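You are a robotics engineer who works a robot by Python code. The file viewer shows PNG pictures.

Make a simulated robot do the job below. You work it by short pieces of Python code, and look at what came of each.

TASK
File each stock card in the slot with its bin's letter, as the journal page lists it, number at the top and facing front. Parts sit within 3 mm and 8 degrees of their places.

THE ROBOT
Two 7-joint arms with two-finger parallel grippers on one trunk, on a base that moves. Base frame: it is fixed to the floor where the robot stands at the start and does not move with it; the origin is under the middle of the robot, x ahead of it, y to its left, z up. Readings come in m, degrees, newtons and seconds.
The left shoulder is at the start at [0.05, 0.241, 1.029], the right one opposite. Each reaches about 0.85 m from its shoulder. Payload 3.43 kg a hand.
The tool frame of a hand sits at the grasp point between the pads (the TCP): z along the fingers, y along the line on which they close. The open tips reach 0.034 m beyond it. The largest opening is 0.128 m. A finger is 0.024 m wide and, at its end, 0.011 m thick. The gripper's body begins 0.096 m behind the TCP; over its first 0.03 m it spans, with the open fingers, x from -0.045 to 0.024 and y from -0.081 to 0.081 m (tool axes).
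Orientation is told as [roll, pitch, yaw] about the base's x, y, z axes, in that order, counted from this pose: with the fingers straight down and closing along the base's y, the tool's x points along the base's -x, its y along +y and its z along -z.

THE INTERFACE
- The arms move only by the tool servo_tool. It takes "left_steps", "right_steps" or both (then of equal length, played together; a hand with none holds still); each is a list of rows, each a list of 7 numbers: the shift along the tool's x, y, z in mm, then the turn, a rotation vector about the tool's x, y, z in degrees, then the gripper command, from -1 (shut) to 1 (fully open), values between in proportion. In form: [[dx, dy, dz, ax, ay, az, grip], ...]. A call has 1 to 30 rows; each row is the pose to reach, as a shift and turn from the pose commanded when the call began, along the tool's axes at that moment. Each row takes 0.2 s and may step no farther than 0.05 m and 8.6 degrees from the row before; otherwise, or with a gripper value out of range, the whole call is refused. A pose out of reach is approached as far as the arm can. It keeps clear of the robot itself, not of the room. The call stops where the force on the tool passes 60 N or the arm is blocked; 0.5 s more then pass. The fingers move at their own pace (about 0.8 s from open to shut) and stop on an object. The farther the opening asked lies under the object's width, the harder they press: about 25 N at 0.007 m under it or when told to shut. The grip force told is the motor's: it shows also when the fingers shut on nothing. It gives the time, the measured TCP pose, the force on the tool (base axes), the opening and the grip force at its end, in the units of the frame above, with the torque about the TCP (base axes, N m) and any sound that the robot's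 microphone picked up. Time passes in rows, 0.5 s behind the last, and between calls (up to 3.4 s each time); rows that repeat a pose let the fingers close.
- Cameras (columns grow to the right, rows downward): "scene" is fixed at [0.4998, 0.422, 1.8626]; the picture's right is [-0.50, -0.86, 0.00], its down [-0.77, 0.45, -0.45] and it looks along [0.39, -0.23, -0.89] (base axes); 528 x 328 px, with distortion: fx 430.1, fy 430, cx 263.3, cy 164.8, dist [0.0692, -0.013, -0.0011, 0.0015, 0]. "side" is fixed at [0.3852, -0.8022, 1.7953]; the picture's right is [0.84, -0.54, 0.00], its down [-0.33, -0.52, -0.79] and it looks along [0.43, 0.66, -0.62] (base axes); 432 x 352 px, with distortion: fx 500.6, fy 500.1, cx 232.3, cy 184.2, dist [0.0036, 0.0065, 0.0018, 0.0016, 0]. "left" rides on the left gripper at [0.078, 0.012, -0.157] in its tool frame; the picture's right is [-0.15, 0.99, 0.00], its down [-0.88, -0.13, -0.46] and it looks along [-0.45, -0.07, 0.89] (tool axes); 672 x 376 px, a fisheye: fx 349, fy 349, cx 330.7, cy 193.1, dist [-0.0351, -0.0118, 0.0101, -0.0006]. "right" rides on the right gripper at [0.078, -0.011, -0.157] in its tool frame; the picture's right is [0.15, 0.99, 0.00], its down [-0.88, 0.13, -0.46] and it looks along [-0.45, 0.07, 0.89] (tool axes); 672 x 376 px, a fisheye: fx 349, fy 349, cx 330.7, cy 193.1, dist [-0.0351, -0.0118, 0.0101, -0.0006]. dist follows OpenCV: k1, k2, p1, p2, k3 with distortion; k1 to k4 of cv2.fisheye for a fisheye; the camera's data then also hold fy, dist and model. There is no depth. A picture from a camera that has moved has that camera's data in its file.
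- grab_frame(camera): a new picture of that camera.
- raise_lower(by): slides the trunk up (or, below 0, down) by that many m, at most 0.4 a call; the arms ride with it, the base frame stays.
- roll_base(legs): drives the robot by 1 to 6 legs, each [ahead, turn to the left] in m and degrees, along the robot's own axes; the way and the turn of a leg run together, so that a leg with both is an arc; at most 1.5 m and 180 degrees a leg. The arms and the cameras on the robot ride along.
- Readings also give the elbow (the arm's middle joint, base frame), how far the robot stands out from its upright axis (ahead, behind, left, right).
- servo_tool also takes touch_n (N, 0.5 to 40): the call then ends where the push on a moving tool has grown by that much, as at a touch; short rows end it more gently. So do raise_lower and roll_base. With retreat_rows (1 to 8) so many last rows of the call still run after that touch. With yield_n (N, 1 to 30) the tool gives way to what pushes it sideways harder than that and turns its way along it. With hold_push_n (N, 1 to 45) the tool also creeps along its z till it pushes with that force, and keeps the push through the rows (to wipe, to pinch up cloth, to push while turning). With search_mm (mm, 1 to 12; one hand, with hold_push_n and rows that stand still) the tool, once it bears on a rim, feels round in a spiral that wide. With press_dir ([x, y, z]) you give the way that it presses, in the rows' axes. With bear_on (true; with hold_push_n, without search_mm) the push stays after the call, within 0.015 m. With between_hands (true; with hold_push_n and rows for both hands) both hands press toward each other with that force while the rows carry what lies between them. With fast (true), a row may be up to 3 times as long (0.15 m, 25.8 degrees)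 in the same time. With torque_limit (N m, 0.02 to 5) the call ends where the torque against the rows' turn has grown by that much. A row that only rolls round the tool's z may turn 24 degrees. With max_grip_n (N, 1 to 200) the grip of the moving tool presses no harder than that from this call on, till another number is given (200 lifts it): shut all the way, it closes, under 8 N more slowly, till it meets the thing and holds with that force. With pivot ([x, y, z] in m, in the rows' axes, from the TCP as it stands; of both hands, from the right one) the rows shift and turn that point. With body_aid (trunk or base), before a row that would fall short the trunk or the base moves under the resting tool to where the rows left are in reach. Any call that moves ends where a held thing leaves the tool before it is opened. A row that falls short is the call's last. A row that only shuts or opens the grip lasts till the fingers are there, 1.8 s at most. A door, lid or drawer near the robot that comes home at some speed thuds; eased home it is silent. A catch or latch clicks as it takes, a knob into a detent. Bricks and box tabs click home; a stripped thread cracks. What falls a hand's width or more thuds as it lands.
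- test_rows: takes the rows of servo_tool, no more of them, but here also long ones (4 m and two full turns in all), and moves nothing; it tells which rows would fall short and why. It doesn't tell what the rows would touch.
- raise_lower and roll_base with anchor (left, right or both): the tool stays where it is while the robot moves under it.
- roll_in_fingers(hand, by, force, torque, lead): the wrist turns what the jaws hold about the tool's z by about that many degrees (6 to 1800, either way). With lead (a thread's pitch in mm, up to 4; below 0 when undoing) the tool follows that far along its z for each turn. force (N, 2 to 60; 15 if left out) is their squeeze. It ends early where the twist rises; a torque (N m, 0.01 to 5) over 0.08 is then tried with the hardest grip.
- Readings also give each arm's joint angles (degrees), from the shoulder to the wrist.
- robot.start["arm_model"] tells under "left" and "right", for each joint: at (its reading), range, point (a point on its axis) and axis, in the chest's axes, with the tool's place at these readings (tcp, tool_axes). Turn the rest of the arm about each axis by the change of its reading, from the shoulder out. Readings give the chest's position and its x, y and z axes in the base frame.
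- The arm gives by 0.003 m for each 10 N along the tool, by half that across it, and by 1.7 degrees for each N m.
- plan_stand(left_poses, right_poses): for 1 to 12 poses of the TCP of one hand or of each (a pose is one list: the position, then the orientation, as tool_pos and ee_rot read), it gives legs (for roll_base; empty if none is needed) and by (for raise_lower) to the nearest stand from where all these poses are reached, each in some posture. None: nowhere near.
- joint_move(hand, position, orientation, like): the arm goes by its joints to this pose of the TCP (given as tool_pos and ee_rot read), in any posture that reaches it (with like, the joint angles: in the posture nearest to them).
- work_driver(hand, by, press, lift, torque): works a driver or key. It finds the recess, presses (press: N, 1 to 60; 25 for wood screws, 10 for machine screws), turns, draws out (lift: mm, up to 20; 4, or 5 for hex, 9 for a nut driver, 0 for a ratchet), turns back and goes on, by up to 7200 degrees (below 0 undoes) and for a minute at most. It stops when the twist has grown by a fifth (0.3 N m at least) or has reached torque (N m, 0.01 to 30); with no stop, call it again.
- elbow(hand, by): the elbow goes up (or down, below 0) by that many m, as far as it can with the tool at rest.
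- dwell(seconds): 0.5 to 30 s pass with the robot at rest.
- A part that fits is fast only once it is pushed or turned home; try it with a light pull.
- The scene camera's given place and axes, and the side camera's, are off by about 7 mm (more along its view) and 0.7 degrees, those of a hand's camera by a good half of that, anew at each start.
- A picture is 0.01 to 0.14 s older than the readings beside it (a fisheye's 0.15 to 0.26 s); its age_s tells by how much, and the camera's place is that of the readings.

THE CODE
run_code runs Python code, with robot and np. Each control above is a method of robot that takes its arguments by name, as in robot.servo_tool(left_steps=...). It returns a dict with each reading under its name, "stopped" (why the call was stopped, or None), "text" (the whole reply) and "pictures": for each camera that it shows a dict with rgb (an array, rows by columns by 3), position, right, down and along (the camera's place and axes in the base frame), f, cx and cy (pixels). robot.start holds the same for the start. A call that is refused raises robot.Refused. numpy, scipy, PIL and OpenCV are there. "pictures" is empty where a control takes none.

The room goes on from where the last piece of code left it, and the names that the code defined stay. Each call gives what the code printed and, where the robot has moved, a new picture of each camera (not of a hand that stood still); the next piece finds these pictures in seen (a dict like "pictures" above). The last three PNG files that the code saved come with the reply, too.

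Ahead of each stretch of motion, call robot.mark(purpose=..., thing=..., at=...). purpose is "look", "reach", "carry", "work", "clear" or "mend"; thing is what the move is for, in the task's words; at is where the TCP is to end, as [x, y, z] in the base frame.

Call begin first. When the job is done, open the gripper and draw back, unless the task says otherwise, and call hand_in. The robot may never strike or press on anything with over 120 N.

Request:
begin()

```text
The code runs in /workdir/runs/start0.
t: 0.0
left_tool_pos: [0.4221, 0.1252, 1.1247]
left_ee_rot: [-0.1, 0.1, 0.2]
left_wrist_force: [-0.6, 1.1, -0.3]
left_wrist_torque: [-0.01, -0.01, 0.0]
left_finger_gap: 0.128
left_gripper_force: 0.0
left_joint angles: [131.4, 23.3, -89.5, 73.9, -55.8, 115.2, -121.2]
left_elbow: [0.2705, 0.3451, 1.2184]
right_tool_pos: [0.4555, -0.2262, 1.0626]
right_ee_rot: [0.0, 0.0, -0.1]
right_wrist_force: [-0.1, 0.3, -0.4]
right_wrist_torque: [-0.01, -0.01, 0.0]
right_finger_gap: 0.128
right_gripper_force: 0.1
right_joint angles: [121.9, 38.3, -87.1, 81.7, -66.7, 115.2, -130.6]
right_elbow: [0.2668, -0.4199, 1.1645]
trunk travel left (down, up): [-0.2, 0.201]
robot x, y, heading: [0.0035, 0.0026, -0.2]
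stands out: [0.503, 0.28, 0.408, 0.482]
chest position: [-0.0012, 0.0001, 1.0277]
chest axes: [[1.0, 0.0, 0.0], [0.0, 1.0, 0.0], [0.0, 0.0, 1.0]]
at 0 s; pictures: scene, right, left, side
```

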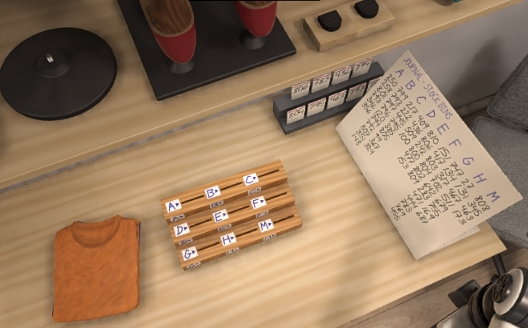

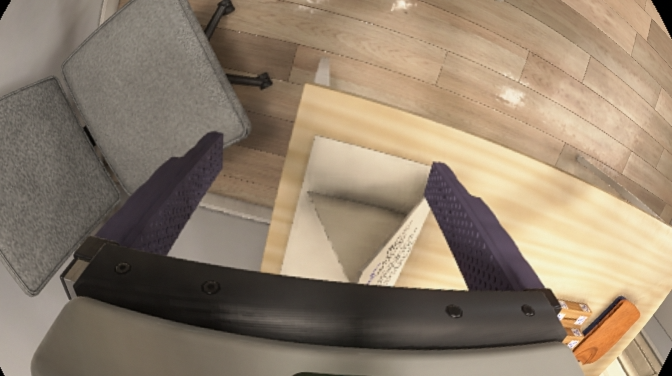

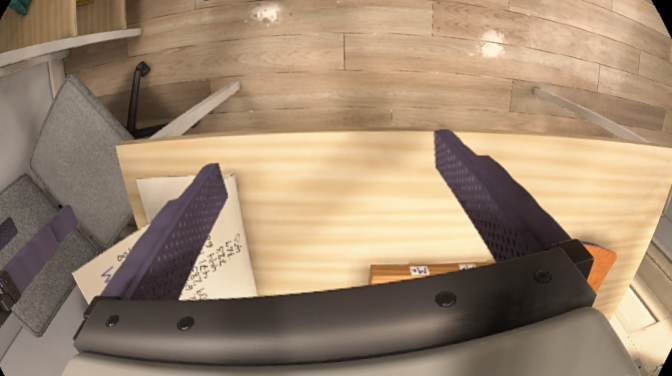

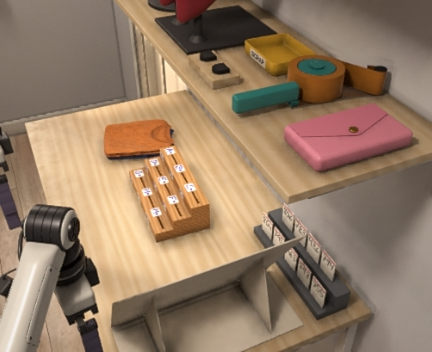

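```python
import cv2, json
from PIL import Image
S=robot.start
print(S.keys())
P=S['pictures']
for k,v in P.items():
    print(k,{a:(b if a!='rgb' else b.shape) for a,b in v.items()})
print(S['arm_model'])
def crop(img,box,s,name,interp=cv2.INTER_CUBIC):
    x0,y0,x1,y1=box
    c=cv2.resize(np.ascontiguousarray(img[y0:y1,x0:x1]),None,fx=s,fy=s,interpolation=interp)
    Image.fromarray(c).save(name)
crop(P['scene']['rgb'],(325,40,528,270),5,'a.png')
crop(P['scene']['rgb'],(140,40,400,280),4,'b.png')
crop(P['side']['rgb'],(90,120,380,352),4,'c.png')
```

```text
dict_keys(['stopped', 'text', 't', 'left_tool_pos', 'left_ee_rot', 'left_wrist_force', 'left_wrist_torque', 'left_finger_gap', 'left_gripper_force', 'left_joint angles', 'left_elbow', 'right_tool_pos', 'right_ee_rot', 'right_wrist_force', 'right_wrist_torque', 'right_finger_gap', 'right_gripper_force', 'right_joint angles', 'right_elbow', 'trunk travel left (down, up)', 'robot x, y, heading', 'stands out', 'chest position', 'chest axes', 'pictures', 'arm_model'])
scene {'position': array([0.4998, 0.422 , 1.8626]), 'right': array([-0.5035, -0.864 ,  0.    ]), 'down': array([-0.7711,  0.4493, -0.4512]), 'along': array([ 0.3898, -0.2272, -0.8924]), 'f': 430.1, 'cx': 263.3, 'cy': 164.8, 'fy': 430.0, 'dist': array([ 0.0692, -0.013 , -0.0011,  0.0015,  0.    ]), 'model': 'radial', 'age_s': 0.035, 'rgb': (328, 528, 3)}
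right {'position': array([ 0.3787, -0.2356,  1.2208]), 'right': array([-1.448e-01,  9.894e-01,  3.000e-04]), 'down': array([0.8812, 0.1289, 0.4549]), 'along': array([ 0.45  ,  0.0661, -0.8905]), 'f': 349.0, 'cx': 330.7, 'cy': 193.1, 'fy': 349.0, 'dist': array([-0.0351, -0.0118,  0.0101, -0.0006]), 'model': 'fisheye', 'age_s': 0.201, 'rgb': (376, 672, 3)}
left {'position': array([0.3454, 0.1364, 1.2804]), 'right': array([0.1444, 0.9895, 0.0012]), 'down': array([ 0.8808, -0.1291,  0.4555]), 'along': array([ 0.4509, -0.0648, -0.8902]), 'f': 349.0, 'cx': 330.7, 'cy': 193.1, 'fy': 349.0, 'dist': array([-0.0351, -0.0118,  0.0101, -0.0006]), 'model': 'fisheye', 'age_s': 0.254, 'rgb': (376, 672, 3)}
side {'position': array([ 0.3852, -0.8022,  1.7953]), 'right': array([ 0.8409, -0.5413,  0.    ]), 'down': array([-0.3334, -0.5179, -0.7878]), 'along': array([ 0.4264,  0.6624, -0.616 ]), 'f': 500.6, 'cx': 232.3, 'cy': 184.2, 'fy': 500.1, 'dist': array([0.0036, 0.0065, 0.0018, 0.0016, 0.    ]), 'model': 'radial', 'age_s': 0.045, 'rgb': (352, 432, 3)}
{'left': {'at': [131.36, 23.27, -89.47, 73.92, -55.76, 115.16, -121.23], 'range': [[-66.0, 170.0], [-23.0, 147.0], [-147.0, 147.0], [2.0, 144.0], [-164.0, 164.0], [-115.0, 115.0], [-172.0, 172.0]], 'point': [[0.05, 0.1768, 0.0], [0.05, 0.2412, 0.0], [0.1141, 0.2779, 0.0564], [0.2696, 0.3453, 0.1935], [0.3263, 0.2837, 0.2446], [0.4222, 0.126, 0.3314], [0.4222, 0.1259, 0.2764]], 'axis': [[0.0, -1.0, 0.0], [-0.6607, 0.0, 0.7506], [-0.6895, -0.3951, -0.607], [0.6634, -0.0084, -0.7482], [-0.4701, 0.7733, -0.4256], [0.8545, 0.5194, -0.0002], [-0.0001, 0.0005, 1.0]], 'slides': [False, False, False, False, False, False, False], 'tcp': [0.4223, 0.1259, 0.0954], 'tool_axes': [[-1.0, -0.001, -0.0001], [-0.001, 1.0, -0.0005], [0.0001, -0.0005, -1.0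]]}, 'right': {'at': [121.91, 38.3, -87.14, 81.73, -66.73, 115.16, -130.62], 'range': [[-66.0, 170.0], [-23.0, 147.0], [-147.0, 147.0], [2.0, 144.0], [-164.0, 164.0], [-115.0, 115.0], [-172.0, 172.0]], 'point': [[0.05, -0.1767, 0.0], [0.05, -0.2411, 0.0], [0.112, -0.2988, 0.0386], [0.2665, -0.4176, 0.136], [0.3349, -0.3662, 0.184], [0.4552, -0.2261, 0.2707], [0.4552, -0.2261, 0.2157]], 'axis': [[0.0, -1.0, 0.0], [0.5285, 0.0, -0.8489], [0.6662, -0.6197, 0.4148], [-0.5541, -0.0392, 0.8315], [0.5897, 0.6866, 0.4253], [-0.7587, 0.6515, 0.0002], [-0.0001, 0.0003, -1.0]], 'slides': [False, False, False, False, False, False, False], 'tcp': [0.4552, -0.2261, 0.0347], 'tool_axes': [[-1.0, 0.0006, 0.0001], [0.0006, 1.0, 0.0003], [-0.0001, 0.0003, -1.0]]}}
at 0 s; pictures: a.png, b.png, c.png
```

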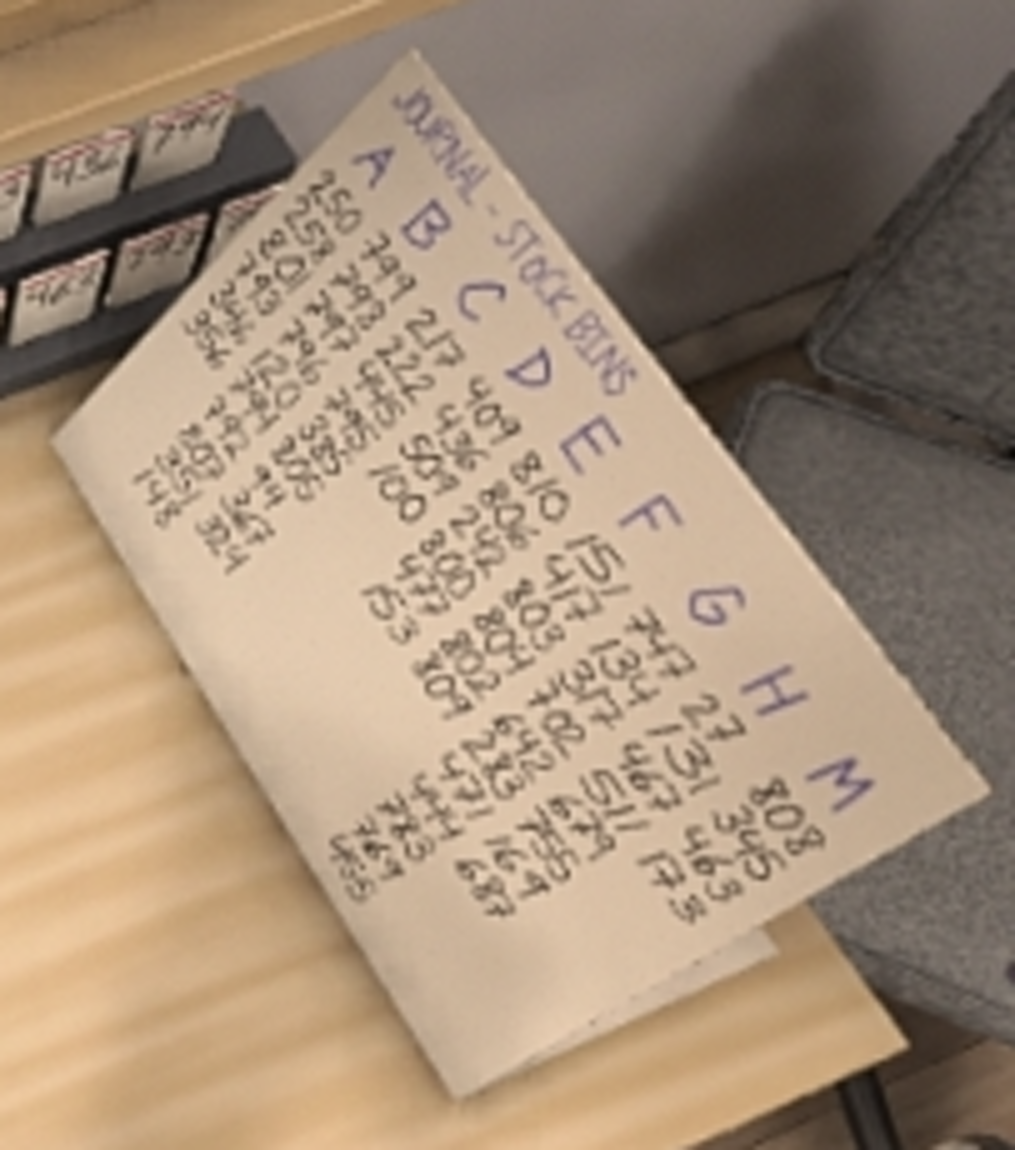

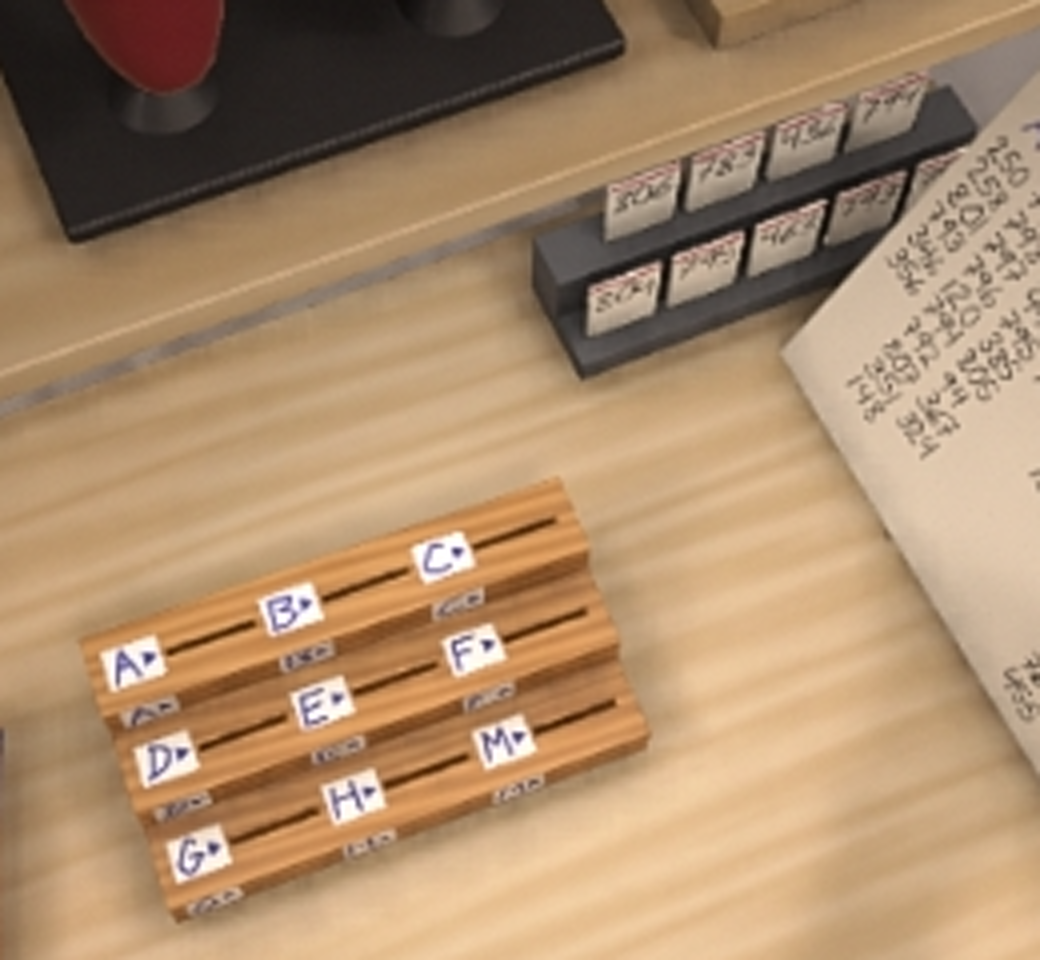

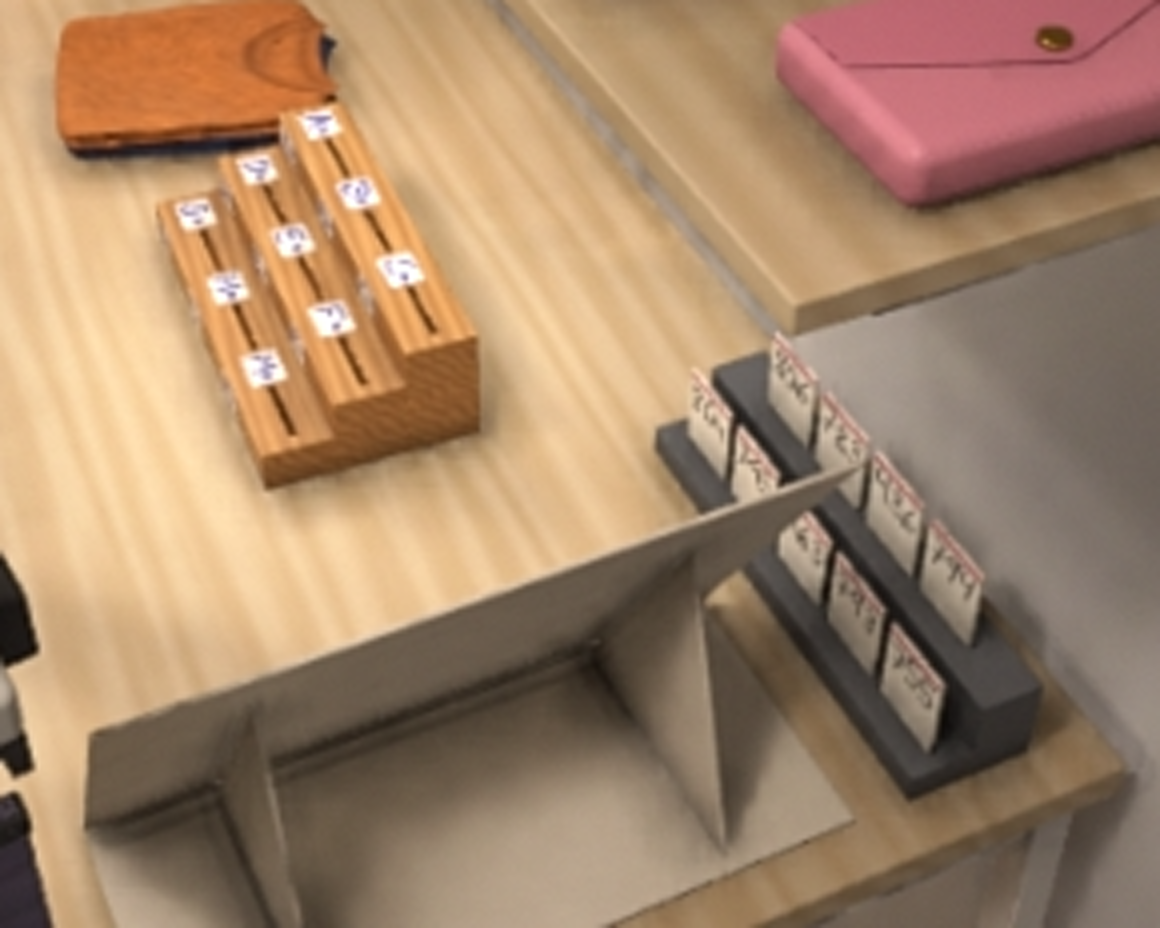

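```python
from scipy.spatial.transform import Rotation as Rot
from scipy.optimize import least_squares
def avg(cam,n=8):
    ims=[]
    for i in range(n):
        r=robot.grab_frame(camera=cam); p=r['pictures'][cam]; ims.append(p['rgb'].astype(float))
    p=dict(p); p['rgb']=np.clip(np.mean(ims,0)+.5,0,255).astype(np.uint8); p['rgbf']=np.mean(ims,0)
    return p
sc0=avg('scene',12); sd0=avg('side',12)
def KD(c): return np.array([[c['f'],0,c['cx']],[0,c['fy'],c['cy']],[0,0,1.]]),np.array(c['dist'],float)
def Rc(c): return np.array([c['right'],c['down'],c['along']],float)
def ray(c,uv):
    K,D=KD(c); p=np.array(uv,float).reshape(-1,1,2)
    if c['model']=='fisheye': n=cv2.fisheye.undistortPoints(p,K,D.reshape(4,1))
    else: n=cv2.undistortPoints(p,K,D)
    n=n.reshape(-1,2); d=np.c_[n,np.ones(len(n))]@Rc(c); d/=np.linalg.norm(d,axis=1)[:,None]
    return d if np.ndim(uv)>1 else d[0]
def proj(c,X):
    K,D=KD(c); X1=np.array(X,float).reshape(-1,3); q=(X1-c['position'])@Rc(c).T
    if c['model']=='fisheye':
        r=np.hypot(q[:,0],q[:,1]); th=np.arctan2(r,q[:,2]); td=th*(1+D[0]*th**2+D[1]*th**4+D[2]*th**6+D[3]*th**8)
        s=td/np.maximum(r,1e-12); u=np.c_[K[0,0]*q[:,0]*s+K[0,2],K[1,1]*q[:,1]*s+K[1,2]]
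    else:
        u=cv2.projectPoints(q.reshape(-1,1,3),np.zeros(3),np.zeros(3),K,D)[0].reshape(-1,2)
    return u if np.ndim(X)>1 else u[0]
def tri(obs):
    A=np.zeros((3,3));b=np.zeros(3)
    for c,uv in obs:
        d=ray(c,uv); M=np.eye(3)-np.outer(d,d); A+=M; b+=M@c['position']
    X=np.linalg.solve(A,b)
    return X,[np.round(proj(c,X)-uv,1) for c,uv in obs]
def onz(c,uv,z):
    d=ray(c,uv); return c['position']+d*(z-c['position'][2])/d[2]
def gridcrop(img,box,s,name,step=10):
    x0,y0,x1,y1=box
    c=cv2.resize(np.ascontiguousarray(img[y0:y1,x0:x1]),None,fx=s,fy=s,interpolation=cv2.INTER_CUBIC)
    for x in range((x0+step-1)//step*step,x1,step):
        X=int((x-x0+.5)*s); cv2.line(c,(X,0),(X,8),(0,255,0),1); cv2.putText(c,str(x),(X-12,22),0,.4,(0,255,0),1)
    for y in range((y0+step-1)//step*step,y1,step):
        Y=int((y-y0+.5)*s); cv2.line(c,(0,Y),(8,Y),(0,255,0),1); cv2.putText(c,str(y),(10,Y+4),0,.4,(0,255,0),1)
    Image.fromarray(c).save(name)
crop(sc0['rgb'],(265,50,395,140),9,'a.png')
crop(sd0['rgb'],(245,195,360,325),9,'b.png')
crop(sc0['rgb'],(150,150,310,280),7,'c.png')
```

```text
at 0 s; pictures: a.png, b.png, c.png
```

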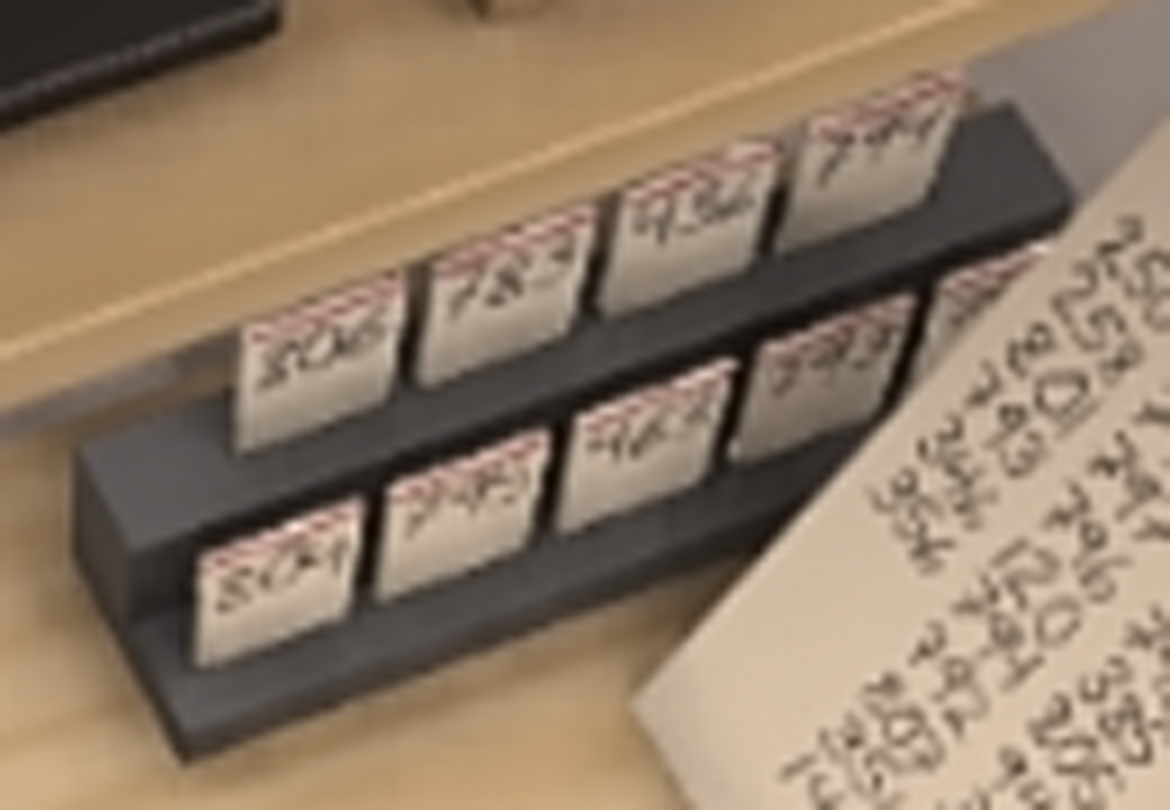

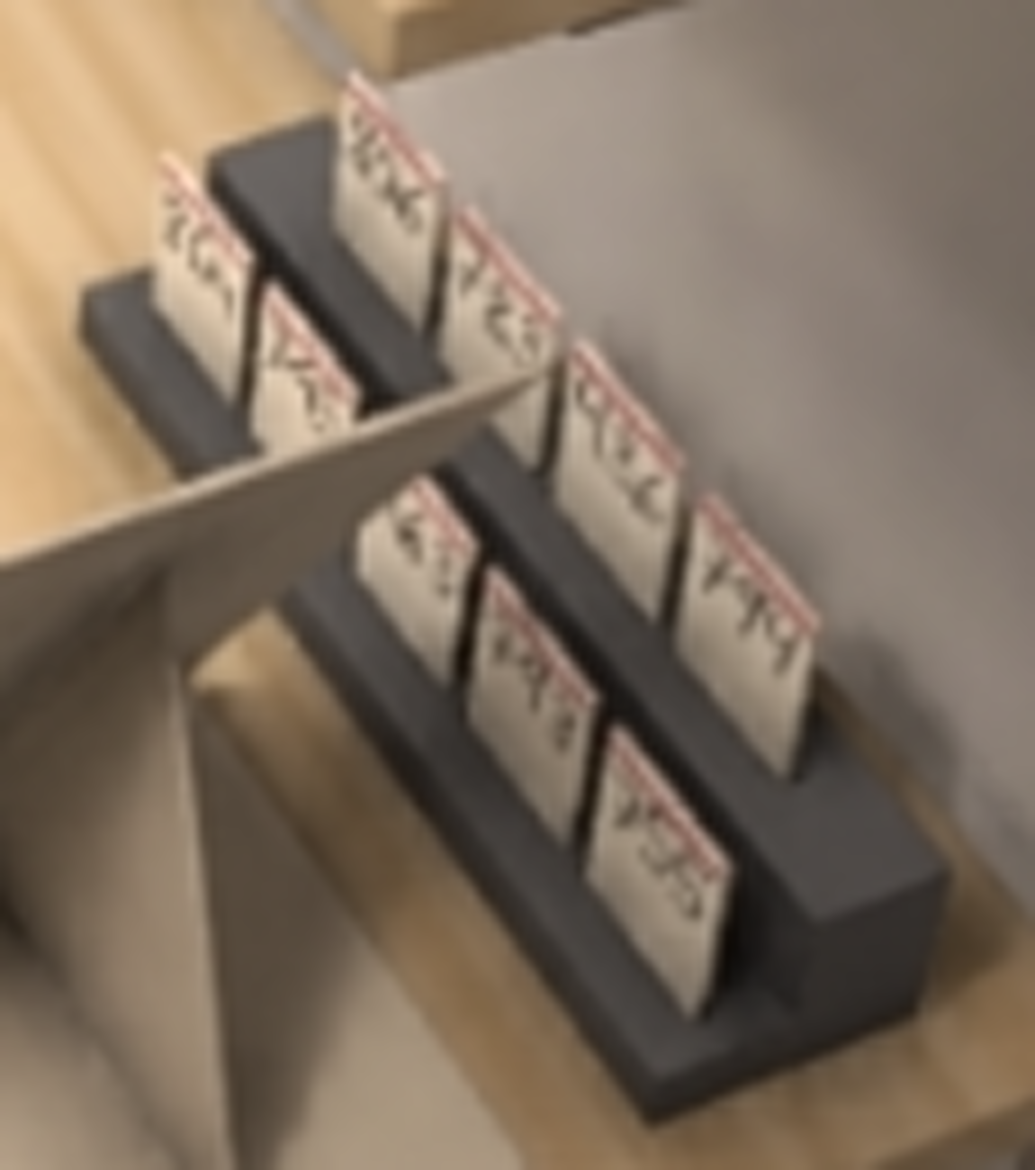

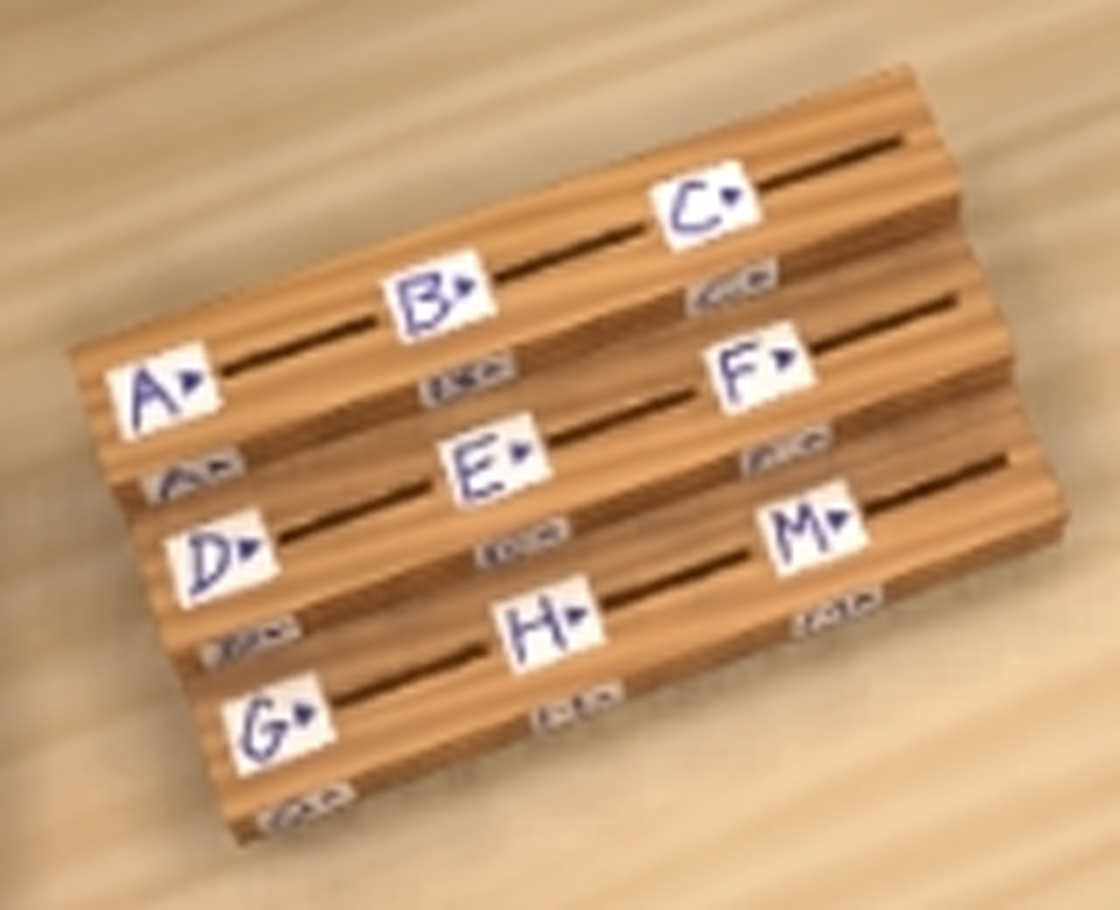

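```python
crop(sd0['rgb'],(120,135,220,250),9,'a.png')
src=np.float32([[408,49.5],[522.5,198],[416.5,259.5],[335,126.5]])
dst=np.float32([[30,30],[1230,30],[1230,900],[30,900]])
H=cv2.getPerspectiveTransform(src,dst)
Image.fromarray(cv2.warpPerspective(sc0['rgb'],H,(1260,930),flags=cv2.INTER_LANCZOS4)).save('b.png')
crop(sd0['rgb'],(0,0,432,352),3,'c.png')
```

```text
at 0 s; pictures: a.png, b.png, c.png
```

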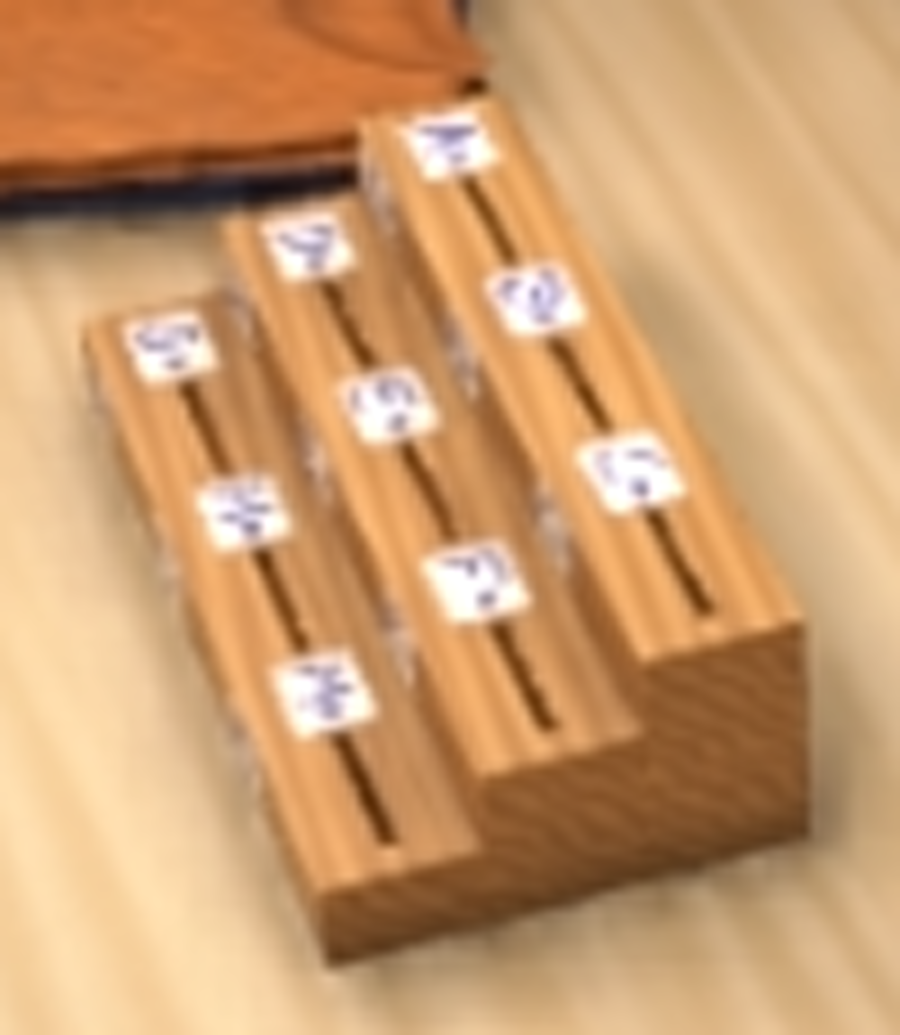

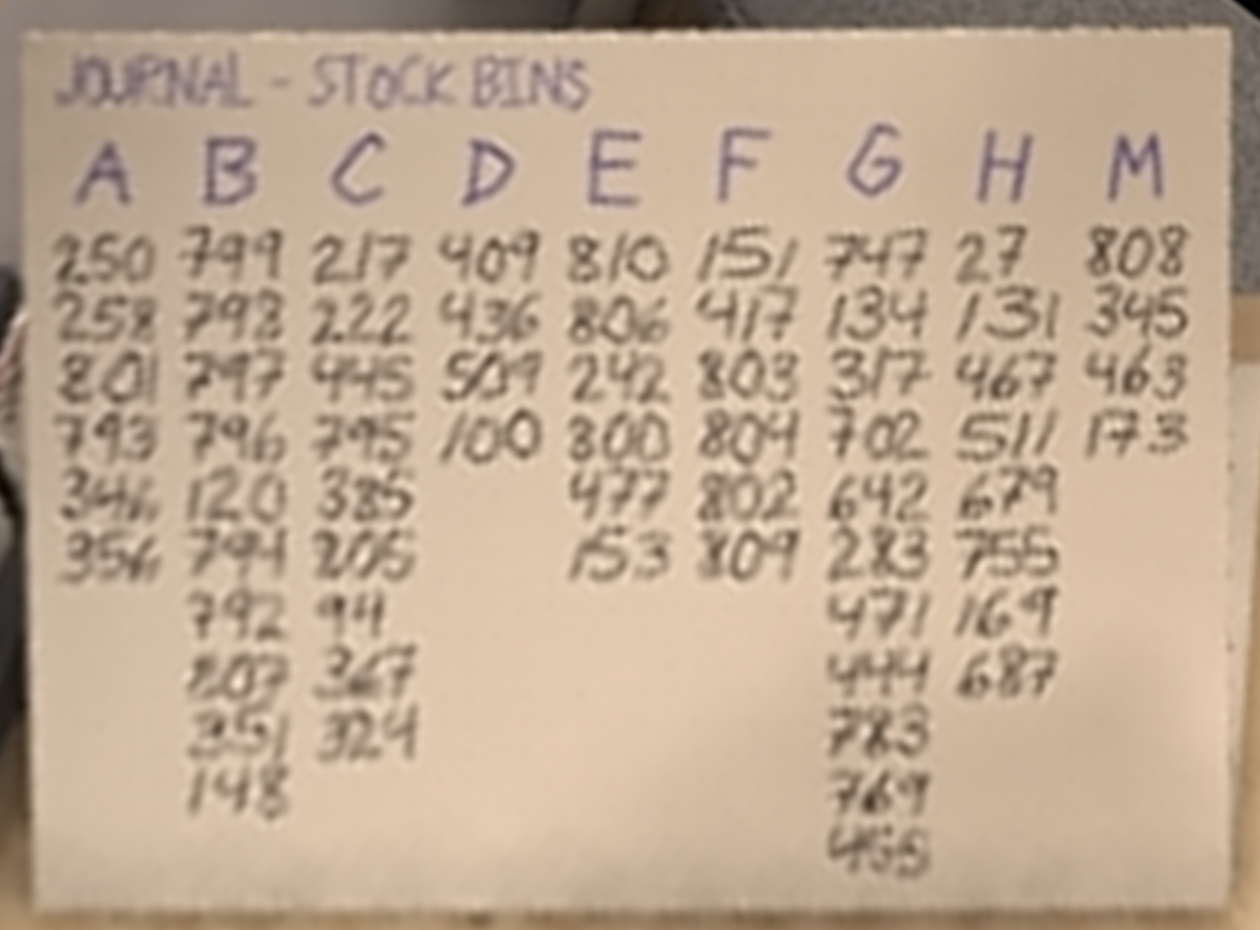

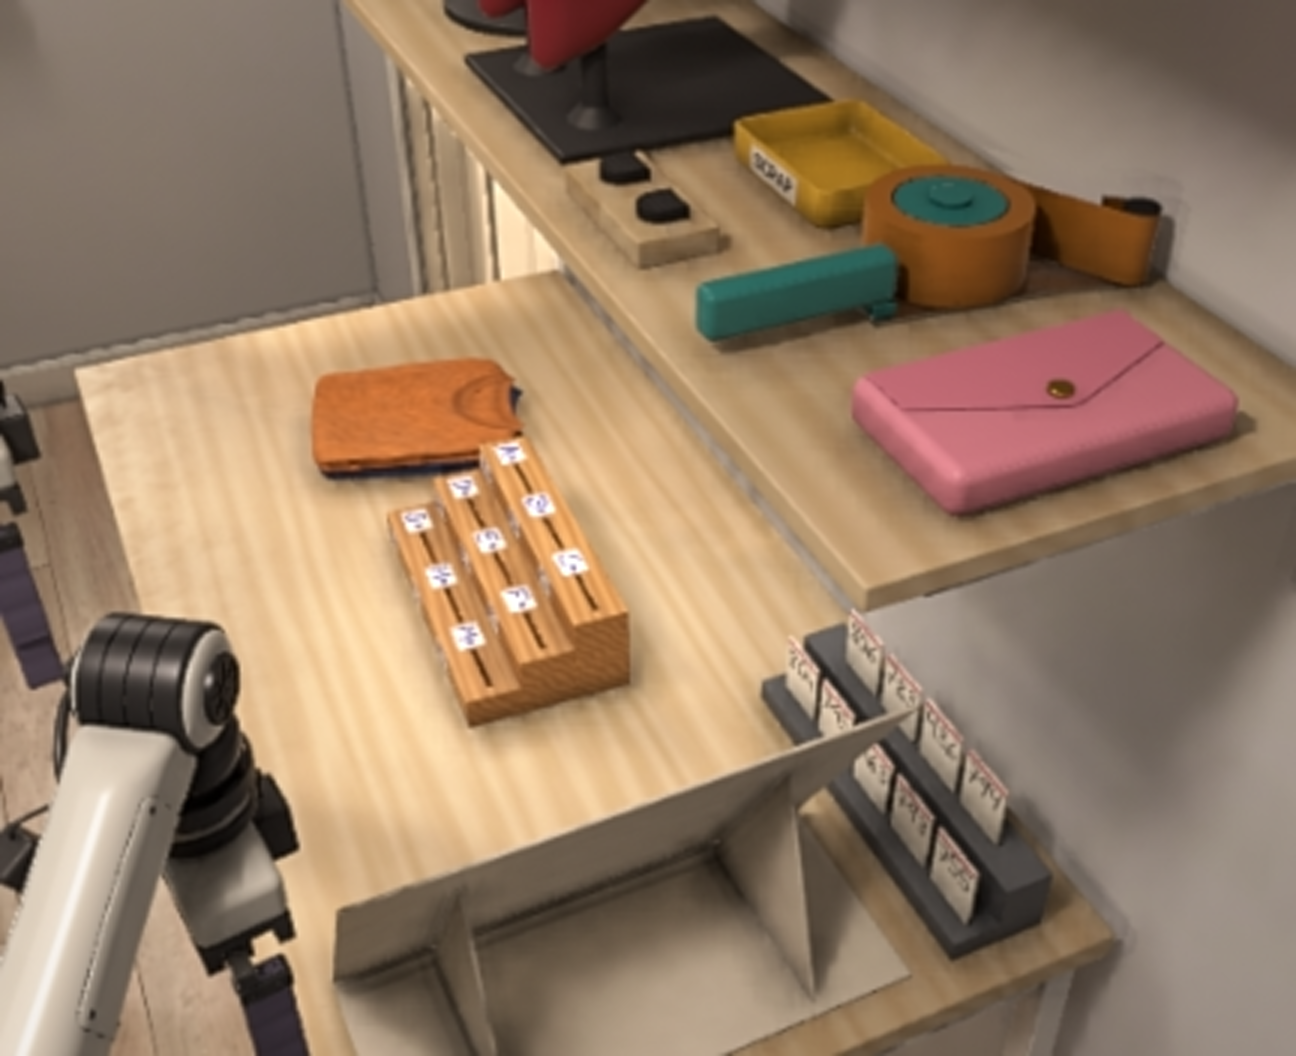

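```python
def cp(x0,y0,s): return lambda X,Y: np.array([x0+X/s-.5,y0+Y/s-.5])
a=cp(150,150,7); b=cp(120,135,9)
slotobs={
'A':((a(221,375),b(466,179)),(a(377,320),b(517,262))),
'B':((a(493,281),b(553,340)),(a(646,227),b(609,430))),
'C':((a(759,189),b(648,508)),(a(903,139),b(711,614))),
'D':((a(279,542),b(326,281)),(a(431,486),b(374,366))),
'E':((a(547,444),b(403,445)),(a(695,392),b(455,540))),
'F':((a(812,350),b(495,623)),(a(958,298),b(552,729))),
'G':((a(333,705),b(183,385)),(a(488,649),b(224,476))),
'H':((a(602,608),b(254,553)),(a(749,552),b(303,648))),
'M':((a(864,511),b(339,735)),(a(1008,458),b(392,843))),
}
np.set_printoptions(precision=4,suppress=True,linewidth=160)
for k,v in slotobs.items():
    e=[tri([(sc0,p),(sd0,q)]) for p,q in v]
    d=e[1][0]-e[0][0]
    print(k,e[0][0],e[1][0],'len',np.linalg.norm(d).round(4),'yaw',np.degrees(np.arctan2(d[1],d[0])).round(1),e[0][1],e[1][1])
orgobs={'BRtop':(a(908,63),b(803,620)),'FRbot':(a(1062,540),b(331,966)),'FRtop':(a(1068,512),b(320,893)),'BLtop':(a(68,351),b(495,97)),'FLtop':(a(230,815),b(84,322))}
for k,(p,q) in orgobs.items(): print(k,tri([(sc0,p),(sd0,q)]))
a=cp(265,50,9); b=cp(245,195,9)
cardobs={
'806TL':(a(240,322),b(352,70)),'806TR':(a(405,268),b(447,180)),'806BL':(a(238,455),b(334,228)),'806BR':(a(392,402),b(422,335)),
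'783TL':(a(432,258),b(462,203)),'783TR':(a(595,203),b(563,322)),
'436TL':(a(620,192),b(577,338)),'436TR':(a(782,138),b(685,462)),'436BL':(a(602,318),b(556,500)),'436BR':(a(758,264),b(660,622)),
'799TL':(a(812,122),b(705,492)),'799TR':(a(968,68),b(822,622)),'799BL':(a(778,254),b(678,645)),'799BR':(a(926,202),b(790,778)),
'809TL':(a(198,548),b(168,150)),'809TR':(a(362,495),b(255,255)),'809BL':(a(198,668),b(155,305)),'809BR':(a(348,618),b(236,402)),
'795TL':(a(387,483),b(270,282)),'795TR':(a(552,425),b(362,392)),
'463TR':(a(735,355),b(480,542)),'463BR':(a(708,482),b(452,688)),
'793TL':(a(758,343),b(493,565)),'793TR':(a(917,292),b(600,692)),'793BL':(a(733,463),b(470,715)),'793BR':(a(884,410),b(568,845)),
'755TL':(a(940,283),b(617,727)),
'rackFLtop':(a(182,738),b(82,290)),'rackBRtop':(a(1008,98),b(950,868)),'rackMRtop':(a(1078,195),b(818,920)),'rackMLtop':(a(130,550),b(208,160))}
for k,(p,q) in cardobs.items(): print(k,tri([(sc0,p),(sd0,q)]))
c=cp(0,0,3); a=cp(325,40,5)
print('pageTL',tri([(sc0,a(415,48)),(sd0,c(920,707))]))
print('pageTR',tri([(sc0,a(990,792)),(sd0,c(338,910))]))
print('tableFR? ',tri([(sc0,a(908,1045)),(P['right'],(305,84))]))
```

```text
A [0.9306 0.399  0.8958] [0.9217 0.3437 0.8966] len 0.056 yaw -99.2 [array([0.3, 0.7]), array([ 0.5, -0.3])] [array([0.3, 0.6]), array([ 0.4, -0.3])]
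B [0.9144 0.302  0.8934] [0.905  0.246  0.8953] len 0.0568 yaw -99.5 [array([0.5, 1.2]), array([ 0.8, -0.5])] [array([0.4, 1.1]), array([ 0.8, -0.5])]
C [0.8971 0.2043 0.8949] [0.8889 0.1495 0.8932] len 0.0555 yaw -98.5 [array([0.6, 1.4]), array([ 1. , -0.7])] [array([0.6, 1.4]), array([ 1.1, -0.7])]
D [0.8774 0.4074 0.8672] [0.8692 0.3531 0.8674] len 0.0549 yaw -98.6 [array([0.3, 0.7]), array([ 0.5, -0.3])] [array([0.3, 0.6]), array([ 0.4, -0.2])]
E [0.861  0.3111 0.8655] [0.8523 0.2567 0.8653] len 0.0551 yaw -99.1 [array([0.6, 1.4]), array([ 1. , -0.6])] [array([0.5, 1.3]), array([ 1. , -0.6])]
F [0.8447 0.2128 0.8648] [0.8356 0.1574 0.8652] len 0.0561 yaw -99.3 [array([0.6, 1.5]), array([ 1.2, -0.7])] [array([0.6, 1.5]), array([ 1.2, -0.7])]
G [0.8247 0.4165 0.838 ] [0.815  0.3613 0.8381] len 0.0561 yaw -99.9 [array([0.5, 1.2]), array([ 0.9, -0.5])] [array([0.5, 1.3]), array([ 0.9, -0.5])]
H [0.8075 0.3199 0.8364] [0.7992 0.2652 0.8374] len 0.0553 yaw -98.6 [array([0.7, 1.6]), array([ 1.2, -0.7])] [array([0.6, 1.5]), array([ 1.2, -0.6])]
M [0.7916 0.222  0.8358] [0.7828 0.167  0.8362] len 0.0557 yaw -99.0 [array([0.7, 1.7]), array([ 1.4, -0.8])] [array([0.7, 1.6]), array([ 1.4, -0.8])]
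BRtop (array([0.9131, 0.1322, 0.893 ]), [array([0.7, 1.8]), array([ 1.4, -1. ])])
FRbot (array([0.7548, 0.1589, 0.8044]), [array([0.7, 1.6]), array([ 1.4, -0.8])])
FRtop (array([0.7547, 0.1592, 0.8357]), [array([0.8, 1.7]), array([ 1.5, -0.8])])
BLtop (array([0.9644, 0.4405, 0.8956]), [array([0.4, 1. ]), array([ 0.6, -0.4])])
FLtop (array([0.8074, 0.463 , 0.8432]), [array([0.4, 1. ]), array([ 0.7, -0.3])])
806TL (array([ 1.0729, -0.0012,  0.9209]), [array([0.8, 2.5]), array([ 1.9, -1.6])])
806TR (array([ 1.0662, -0.0553,  0.9196]), [array([0.8, 2.3]), array([ 1.8, -1.6])])
806BL (array([ 1.0693, -0.0023,  0.8584]), [array([0.7, 2. ]), array([ 1.7, -1.4])])
806BR (array([ 1.0624, -0.0549,  0.8581]), [array([0.7, 1.9]), array([ 1.6, -1.3])])
783TL (array([ 1.0651, -0.0646,  0.9186]), [array([0.8, 2.5]), array([ 2. , -1.7])])
783TR (array([ 1.0582, -0.119 ,  0.9175]), [array([0.8, 2.4]), array([ 2. , -1.7])])
436TL (array([ 1.0568, -0.1271,  0.9187]), [array([0.8, 2.5]), array([ 2.1, -1.8])])
436TR (array([ 1.0494, -0.1813,  0.9186]), [array([0.7, 2.3]), array([ 2. , -1.7])])
436BL (array([ 1.0544, -0.1297,  0.8576]), [array([0.8, 2.5]), array([ 2.2, -1.8])])
436BR (array([ 1.0467, -0.1838,  0.859 ]), [array([0.8, 2.2]), array([ 2. , -1.7])])
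799TL (array([ 1.0484, -0.1923,  0.9183]), [array([0.9, 2.8]), array([ 2.5, -2.1])])
799TR (array([ 1.0419, -0.2457,  0.9184]), [array([0.8, 2.6]), array([ 2.3, -2. ])])
799BL (array([ 1.0469, -0.1921,  0.8577]), [array([0.8, 2.4]), array([ 2.2, -1.8])])
799BR (array([ 1.0405, -0.2454,  0.8571]), [array([0.7, 2.3]), array([ 2.2, -1.8])])
809TL (array([1.033 , 0.0355, 0.8804]), [array([0.9, 2.4]), array([ 1.9, -1.5])])
809TR (array([ 1.0257, -0.018 ,  0.8802]), [array([0.7, 1.9]), array([ 1.6, -1.3])])
809BL (array([1.0295, 0.0342, 0.8173]), [array([0.8, 2.1]), array([ 1.8, -1.4])])
809BR (array([ 1.0224, -0.0167,  0.8187]), [array([0.6, 1.6]), array([ 1.4, -1. ])])
795TL (array([ 1.0254, -0.0276,  0.8779]), [array([0.8, 2.3]), array([ 2. , -1.6])])
795TR (array([ 1.0175, -0.082 ,  0.8801]), [array([0.7, 2.1]), array([ 1.8, -1.4])])
463TR (array([ 1.0108, -0.1459,  0.8782]), [array([0.8, 2.3]), array([ 2.1, -1.7])])
463BR (array([ 1.0066, -0.1448,  0.8184]), [array([0.7, 1.9]), array([ 1.8, -1.4])])
793TL (array([ 1.0098, -0.1544,  0.878 ]), [array([1. , 2.7]), array([ 2.5, -2. ])])
793TR (array([ 1.002, -0.208,  0.879]), [array([0.8, 2.2]), array([ 2.1, -1.6])])
793BL (array([ 1.0066, -0.1553,  0.8184]), [array([0.9, 2.5]), array([ 2.3, -1.8])])
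793BR (array([ 0.9984, -0.2085,  0.8199]), [array([0.9, 2.4]), array([ 2.3, -1.8])])
755TL (array([ 1.0014, -0.2177,  0.8757]), [array([0.9, 2.6]), array([ 2.5, -2. ])])
rackFLtop (array([1.0118, 0.0516, 0.8176]), [array([0.6, 1.6]), array([ 1.3, -1. ])])
rackBRtop (array([ 1.0581, -0.2916,  0.8576]), [array([1. , 3.1]), array([ 3. , -2.5])])
rackMRtop (array([ 1.0149, -0.2867,  0.8588]), [array([1. , 2.9]), array([ 2.8, -2.3])])
rackMLtop (array([1.0558, 0.0451, 0.858 ]), [array([0.8, 2.1]), array([ 1.7, -1.4])])
pageTL (array([ 0.9415, -0.2363,  1.0541]), [array([0.6, 2.2]), array([ 1.9, -1.6])])
pageTR (array([ 0.5249, -0.1865,  1.0573]), [array([1.9, 2.6]), array([ 3. , -1.4])])
tableFR?  (array([ 0.4571, -0.259 ,  0.7809]), [array([0.7, 1.9]), array([-1.7,  3.2])])
at 0 s; pictures: none, as the robot has not moved
```

```python
crop(sc0['rgb'],(0,0,528,328),2.5,'a.png')
def plane(c,p,q):
    n=np.cross(ray(c,p),ray(c,q)); n/=np.linalg.norm(n); return n,n@c['position']
def hitplane(c,uv,pl):
    d=ray(c,uv); return c['position']+d*(pl[1]-pl[0]@c['position'])/(pl[0]@d)
a=cp(265,50,9); c=cp(0,0,3)
pl=plane(sc0,a(0,358),a(975,0))
print('shelf top edge',hitplane(sd0,c(868,590),pl),hitplane(sd0,c(560,240),pl),hitplane(sd0,c(352,0),pl))
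pl=plane(sc0,a(0,412),a(1130,0))
print('shelf bottom edge',hitplane(sd0,c(868,610),pl))
for z in (0.80,):
    print('table',[onz(sd0,c(*p),z) for p in [(75,370),(558,270),(1115,935),(140,600)]], onz(sc0,(506,248.5),z),onz(sc0,(330,325),z))
    a=cp(325,40,5)
    print('page bottom',onz(sc0,a(52,437),z),onz(sc0,a(457,1098),z),'base',onz(sd0,c(910,972),z),onz(sc0,a(778,950),z))
for i,p in enumerate([[1.07,-0.03,0.92],[1.045,-0.22,0.92],[1.0,-0.245,0.88]]):
  for yaw in (90,-90):
    print(p,yaw,robot.plan_stand(left_poses=[p+[0,0,yaw-7]])['text'])
    print(p,yaw,robot.plan_stand(right_poses=[p+[0,0,yaw-7]])['text'])
```

```text
shelf top edge [1.3747 0.333  0.5716] [0.9477 0.3009 1.1895] [0.7513 0.2066 1.4611]
shelf bottom edge [1.2694 0.2091 0.674 ]
table [array([0.6112, 1.0221, 0.8   ]), array([1.2616, 0.9282, 0.8   ]), array([ 1.0866, -0.3363,  0.8   ]), array([0.5458, 0.517 , 0.8   ])] [ 0.4622 -0.2488  0.8   ] [0.5281 0.2275 0.8   ]
page bottom [ 0.9658 -0.0889  0.8   ] [ 0.5493 -0.042   0.8   ] base [ 0.9239 -0.2747  0.8   ] [ 0.5294 -0.2293  0.8   ]
[1.07, -0.03, 0.92] 90 legs: [[0.0, 36.9], [0.375, 0.0], [0.0, -126.9]]
by: 0.1
[1.07, -0.03, 0.92] 90 legs: None
by: None
[1.07, -0.03, 0.92] -90 legs: [[0.0, 36.9], [0.375, 0.0], [0.0, -126.9]]
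by: 0.1
[1.07, -0.03, 0.92] -90 legs: None
by: None
[1.045, -0.22, 0.92] 90 legs: None
by: None
[1.045, -0.22, 0.92] 90 legs: None
by: None
[1.045, -0.22, 0.92] -90 legs: None
by: None
[1.045, -0.22, 0.92] -90 legs: None
by: None
[1.0, -0.245, 0.88] 90 legs: [[0.225, 0.0], [0.0, -90.0]]
by: 0.1
[1.0, -0.245, 0.88] 90 legs: [[0.225, 0.0], [0.0, 60.0]]
by: 0.1
[1.0, -0.245, 0.88] -90 legs: [[0.225, 0.0], [0.0, -90.0]]
by: 0.1
[1.0, -0.245, 0.88] -90 legs: [[0.225, 0.0], [0.0, 60.0]]
by: 0.1
at 0 s; pictures: scene, side, a.png
```

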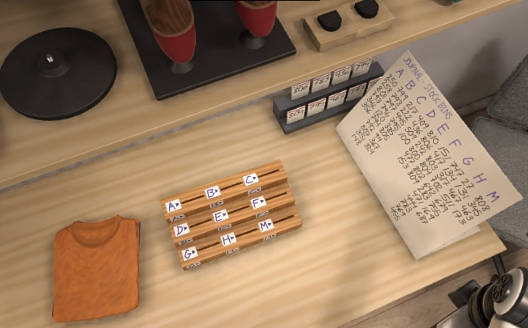

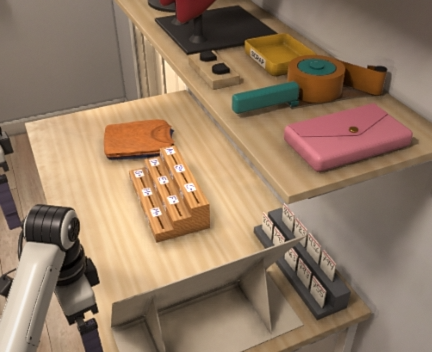

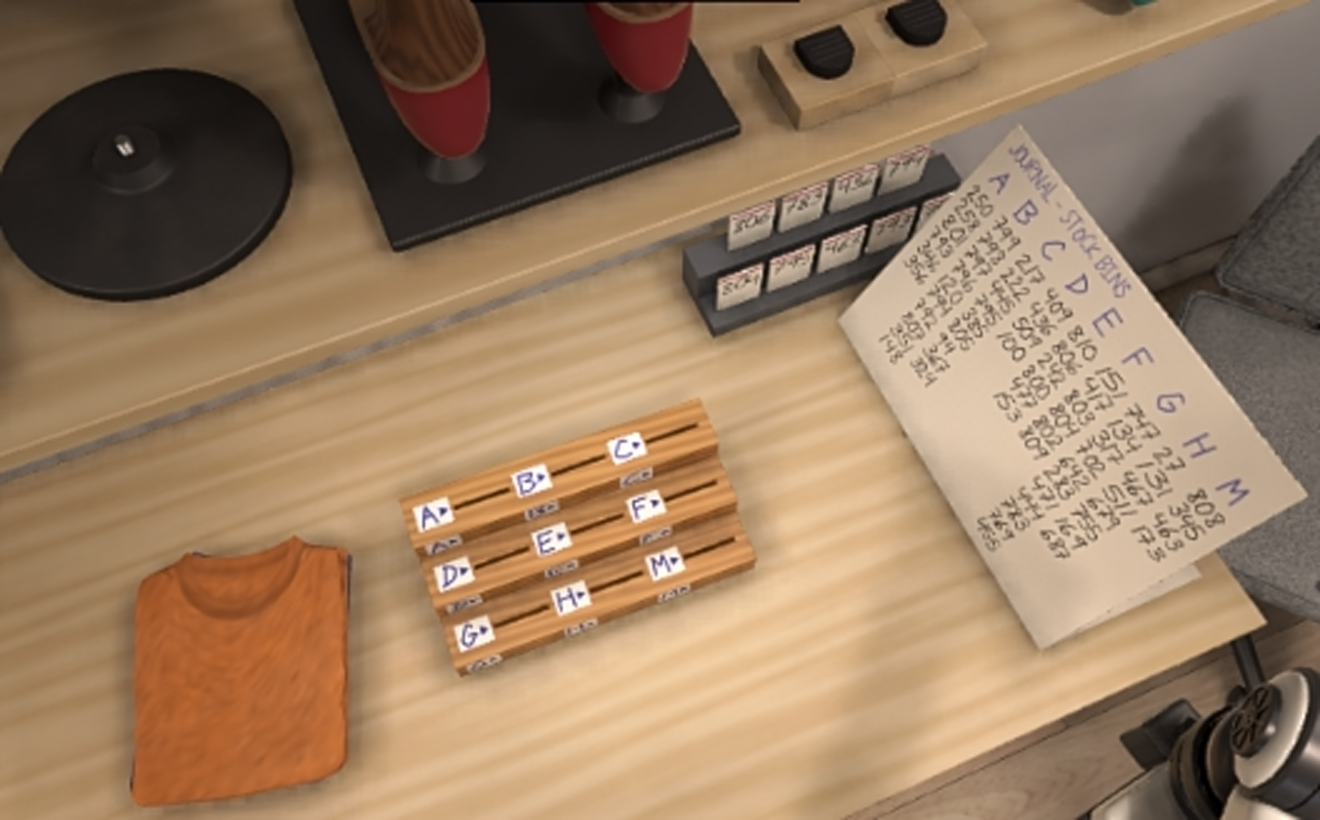

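```python
a=cp(0,0,2.5); c=cp(0,0,3)
print(tri([(sc0,a(394,247)),(sd0,c(467,60))]))
print(tri([(sc0,a(739,131)),(sd0,c(562,163))]))
print(tri([(sc0,a(824,45)),(sd0,c(624,164))]))
print(tri([(sc0,a(918,15)),(sd0,c(663,203))]))
print(tri([(sc0,a(986,62)),(sd0,c(641,268))]))
for z in (1.15,1.2,1.25,1.3):
    print(z,onz(sd0,c(868,590),z),onz(sd0,c(560,240),z),onz(sc0,a(0,455),z),onz(sc0,a(1000,97),z))
```

```text
(array([0.903 , 0.3684, 1.3399]), [array([-0.3, -1. ]), array([-0.4,  0.4])])
(array([0.8749, 0.1455, 1.3366]), [array([0.2, 0.6]), array([ 0.3, -0.3])])
(array([0.889 , 0.0756, 1.3588]), [array([0.3, 1.3]), array([ 0.6, -0.7])])
(array([0.8807, 0.0094, 1.357 ]), [array([0.3, 1.4]), array([ 0.7, -0.8])])
(array([ 0.8429, -0.0235,  1.3328]), [array([0.3, 1.3]), array([ 0.8, -0.7])])
1.15 [ 0.907  -0.2035  1.15  ] [0.9844 0.3728 1.15  ] [1.019  0.6643 1.15  ] [ 0.9267 -0.1649  1.15  ]
1.2 [ 0.8666 -0.2499  1.2   ] [0.938  0.2818 1.2   ] [0.9825 0.6473 1.2   ] [ 0.8968 -0.1237  1.2   ]
1.25 [ 0.8261 -0.2963  1.25  ] [0.8916 0.1907 1.25  ] [0.9461 0.6303 1.25  ] [ 0.8668 -0.0825  1.25  ]
1.3 [ 0.7857 -0.3427  1.3   ] [0.8451 0.0997 1.3   ] [0.9097 0.6133 1.3   ] [ 0.8369 -0.0413  1.3   ]
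at 0 s; pictures: none, as the robot has not moved
```

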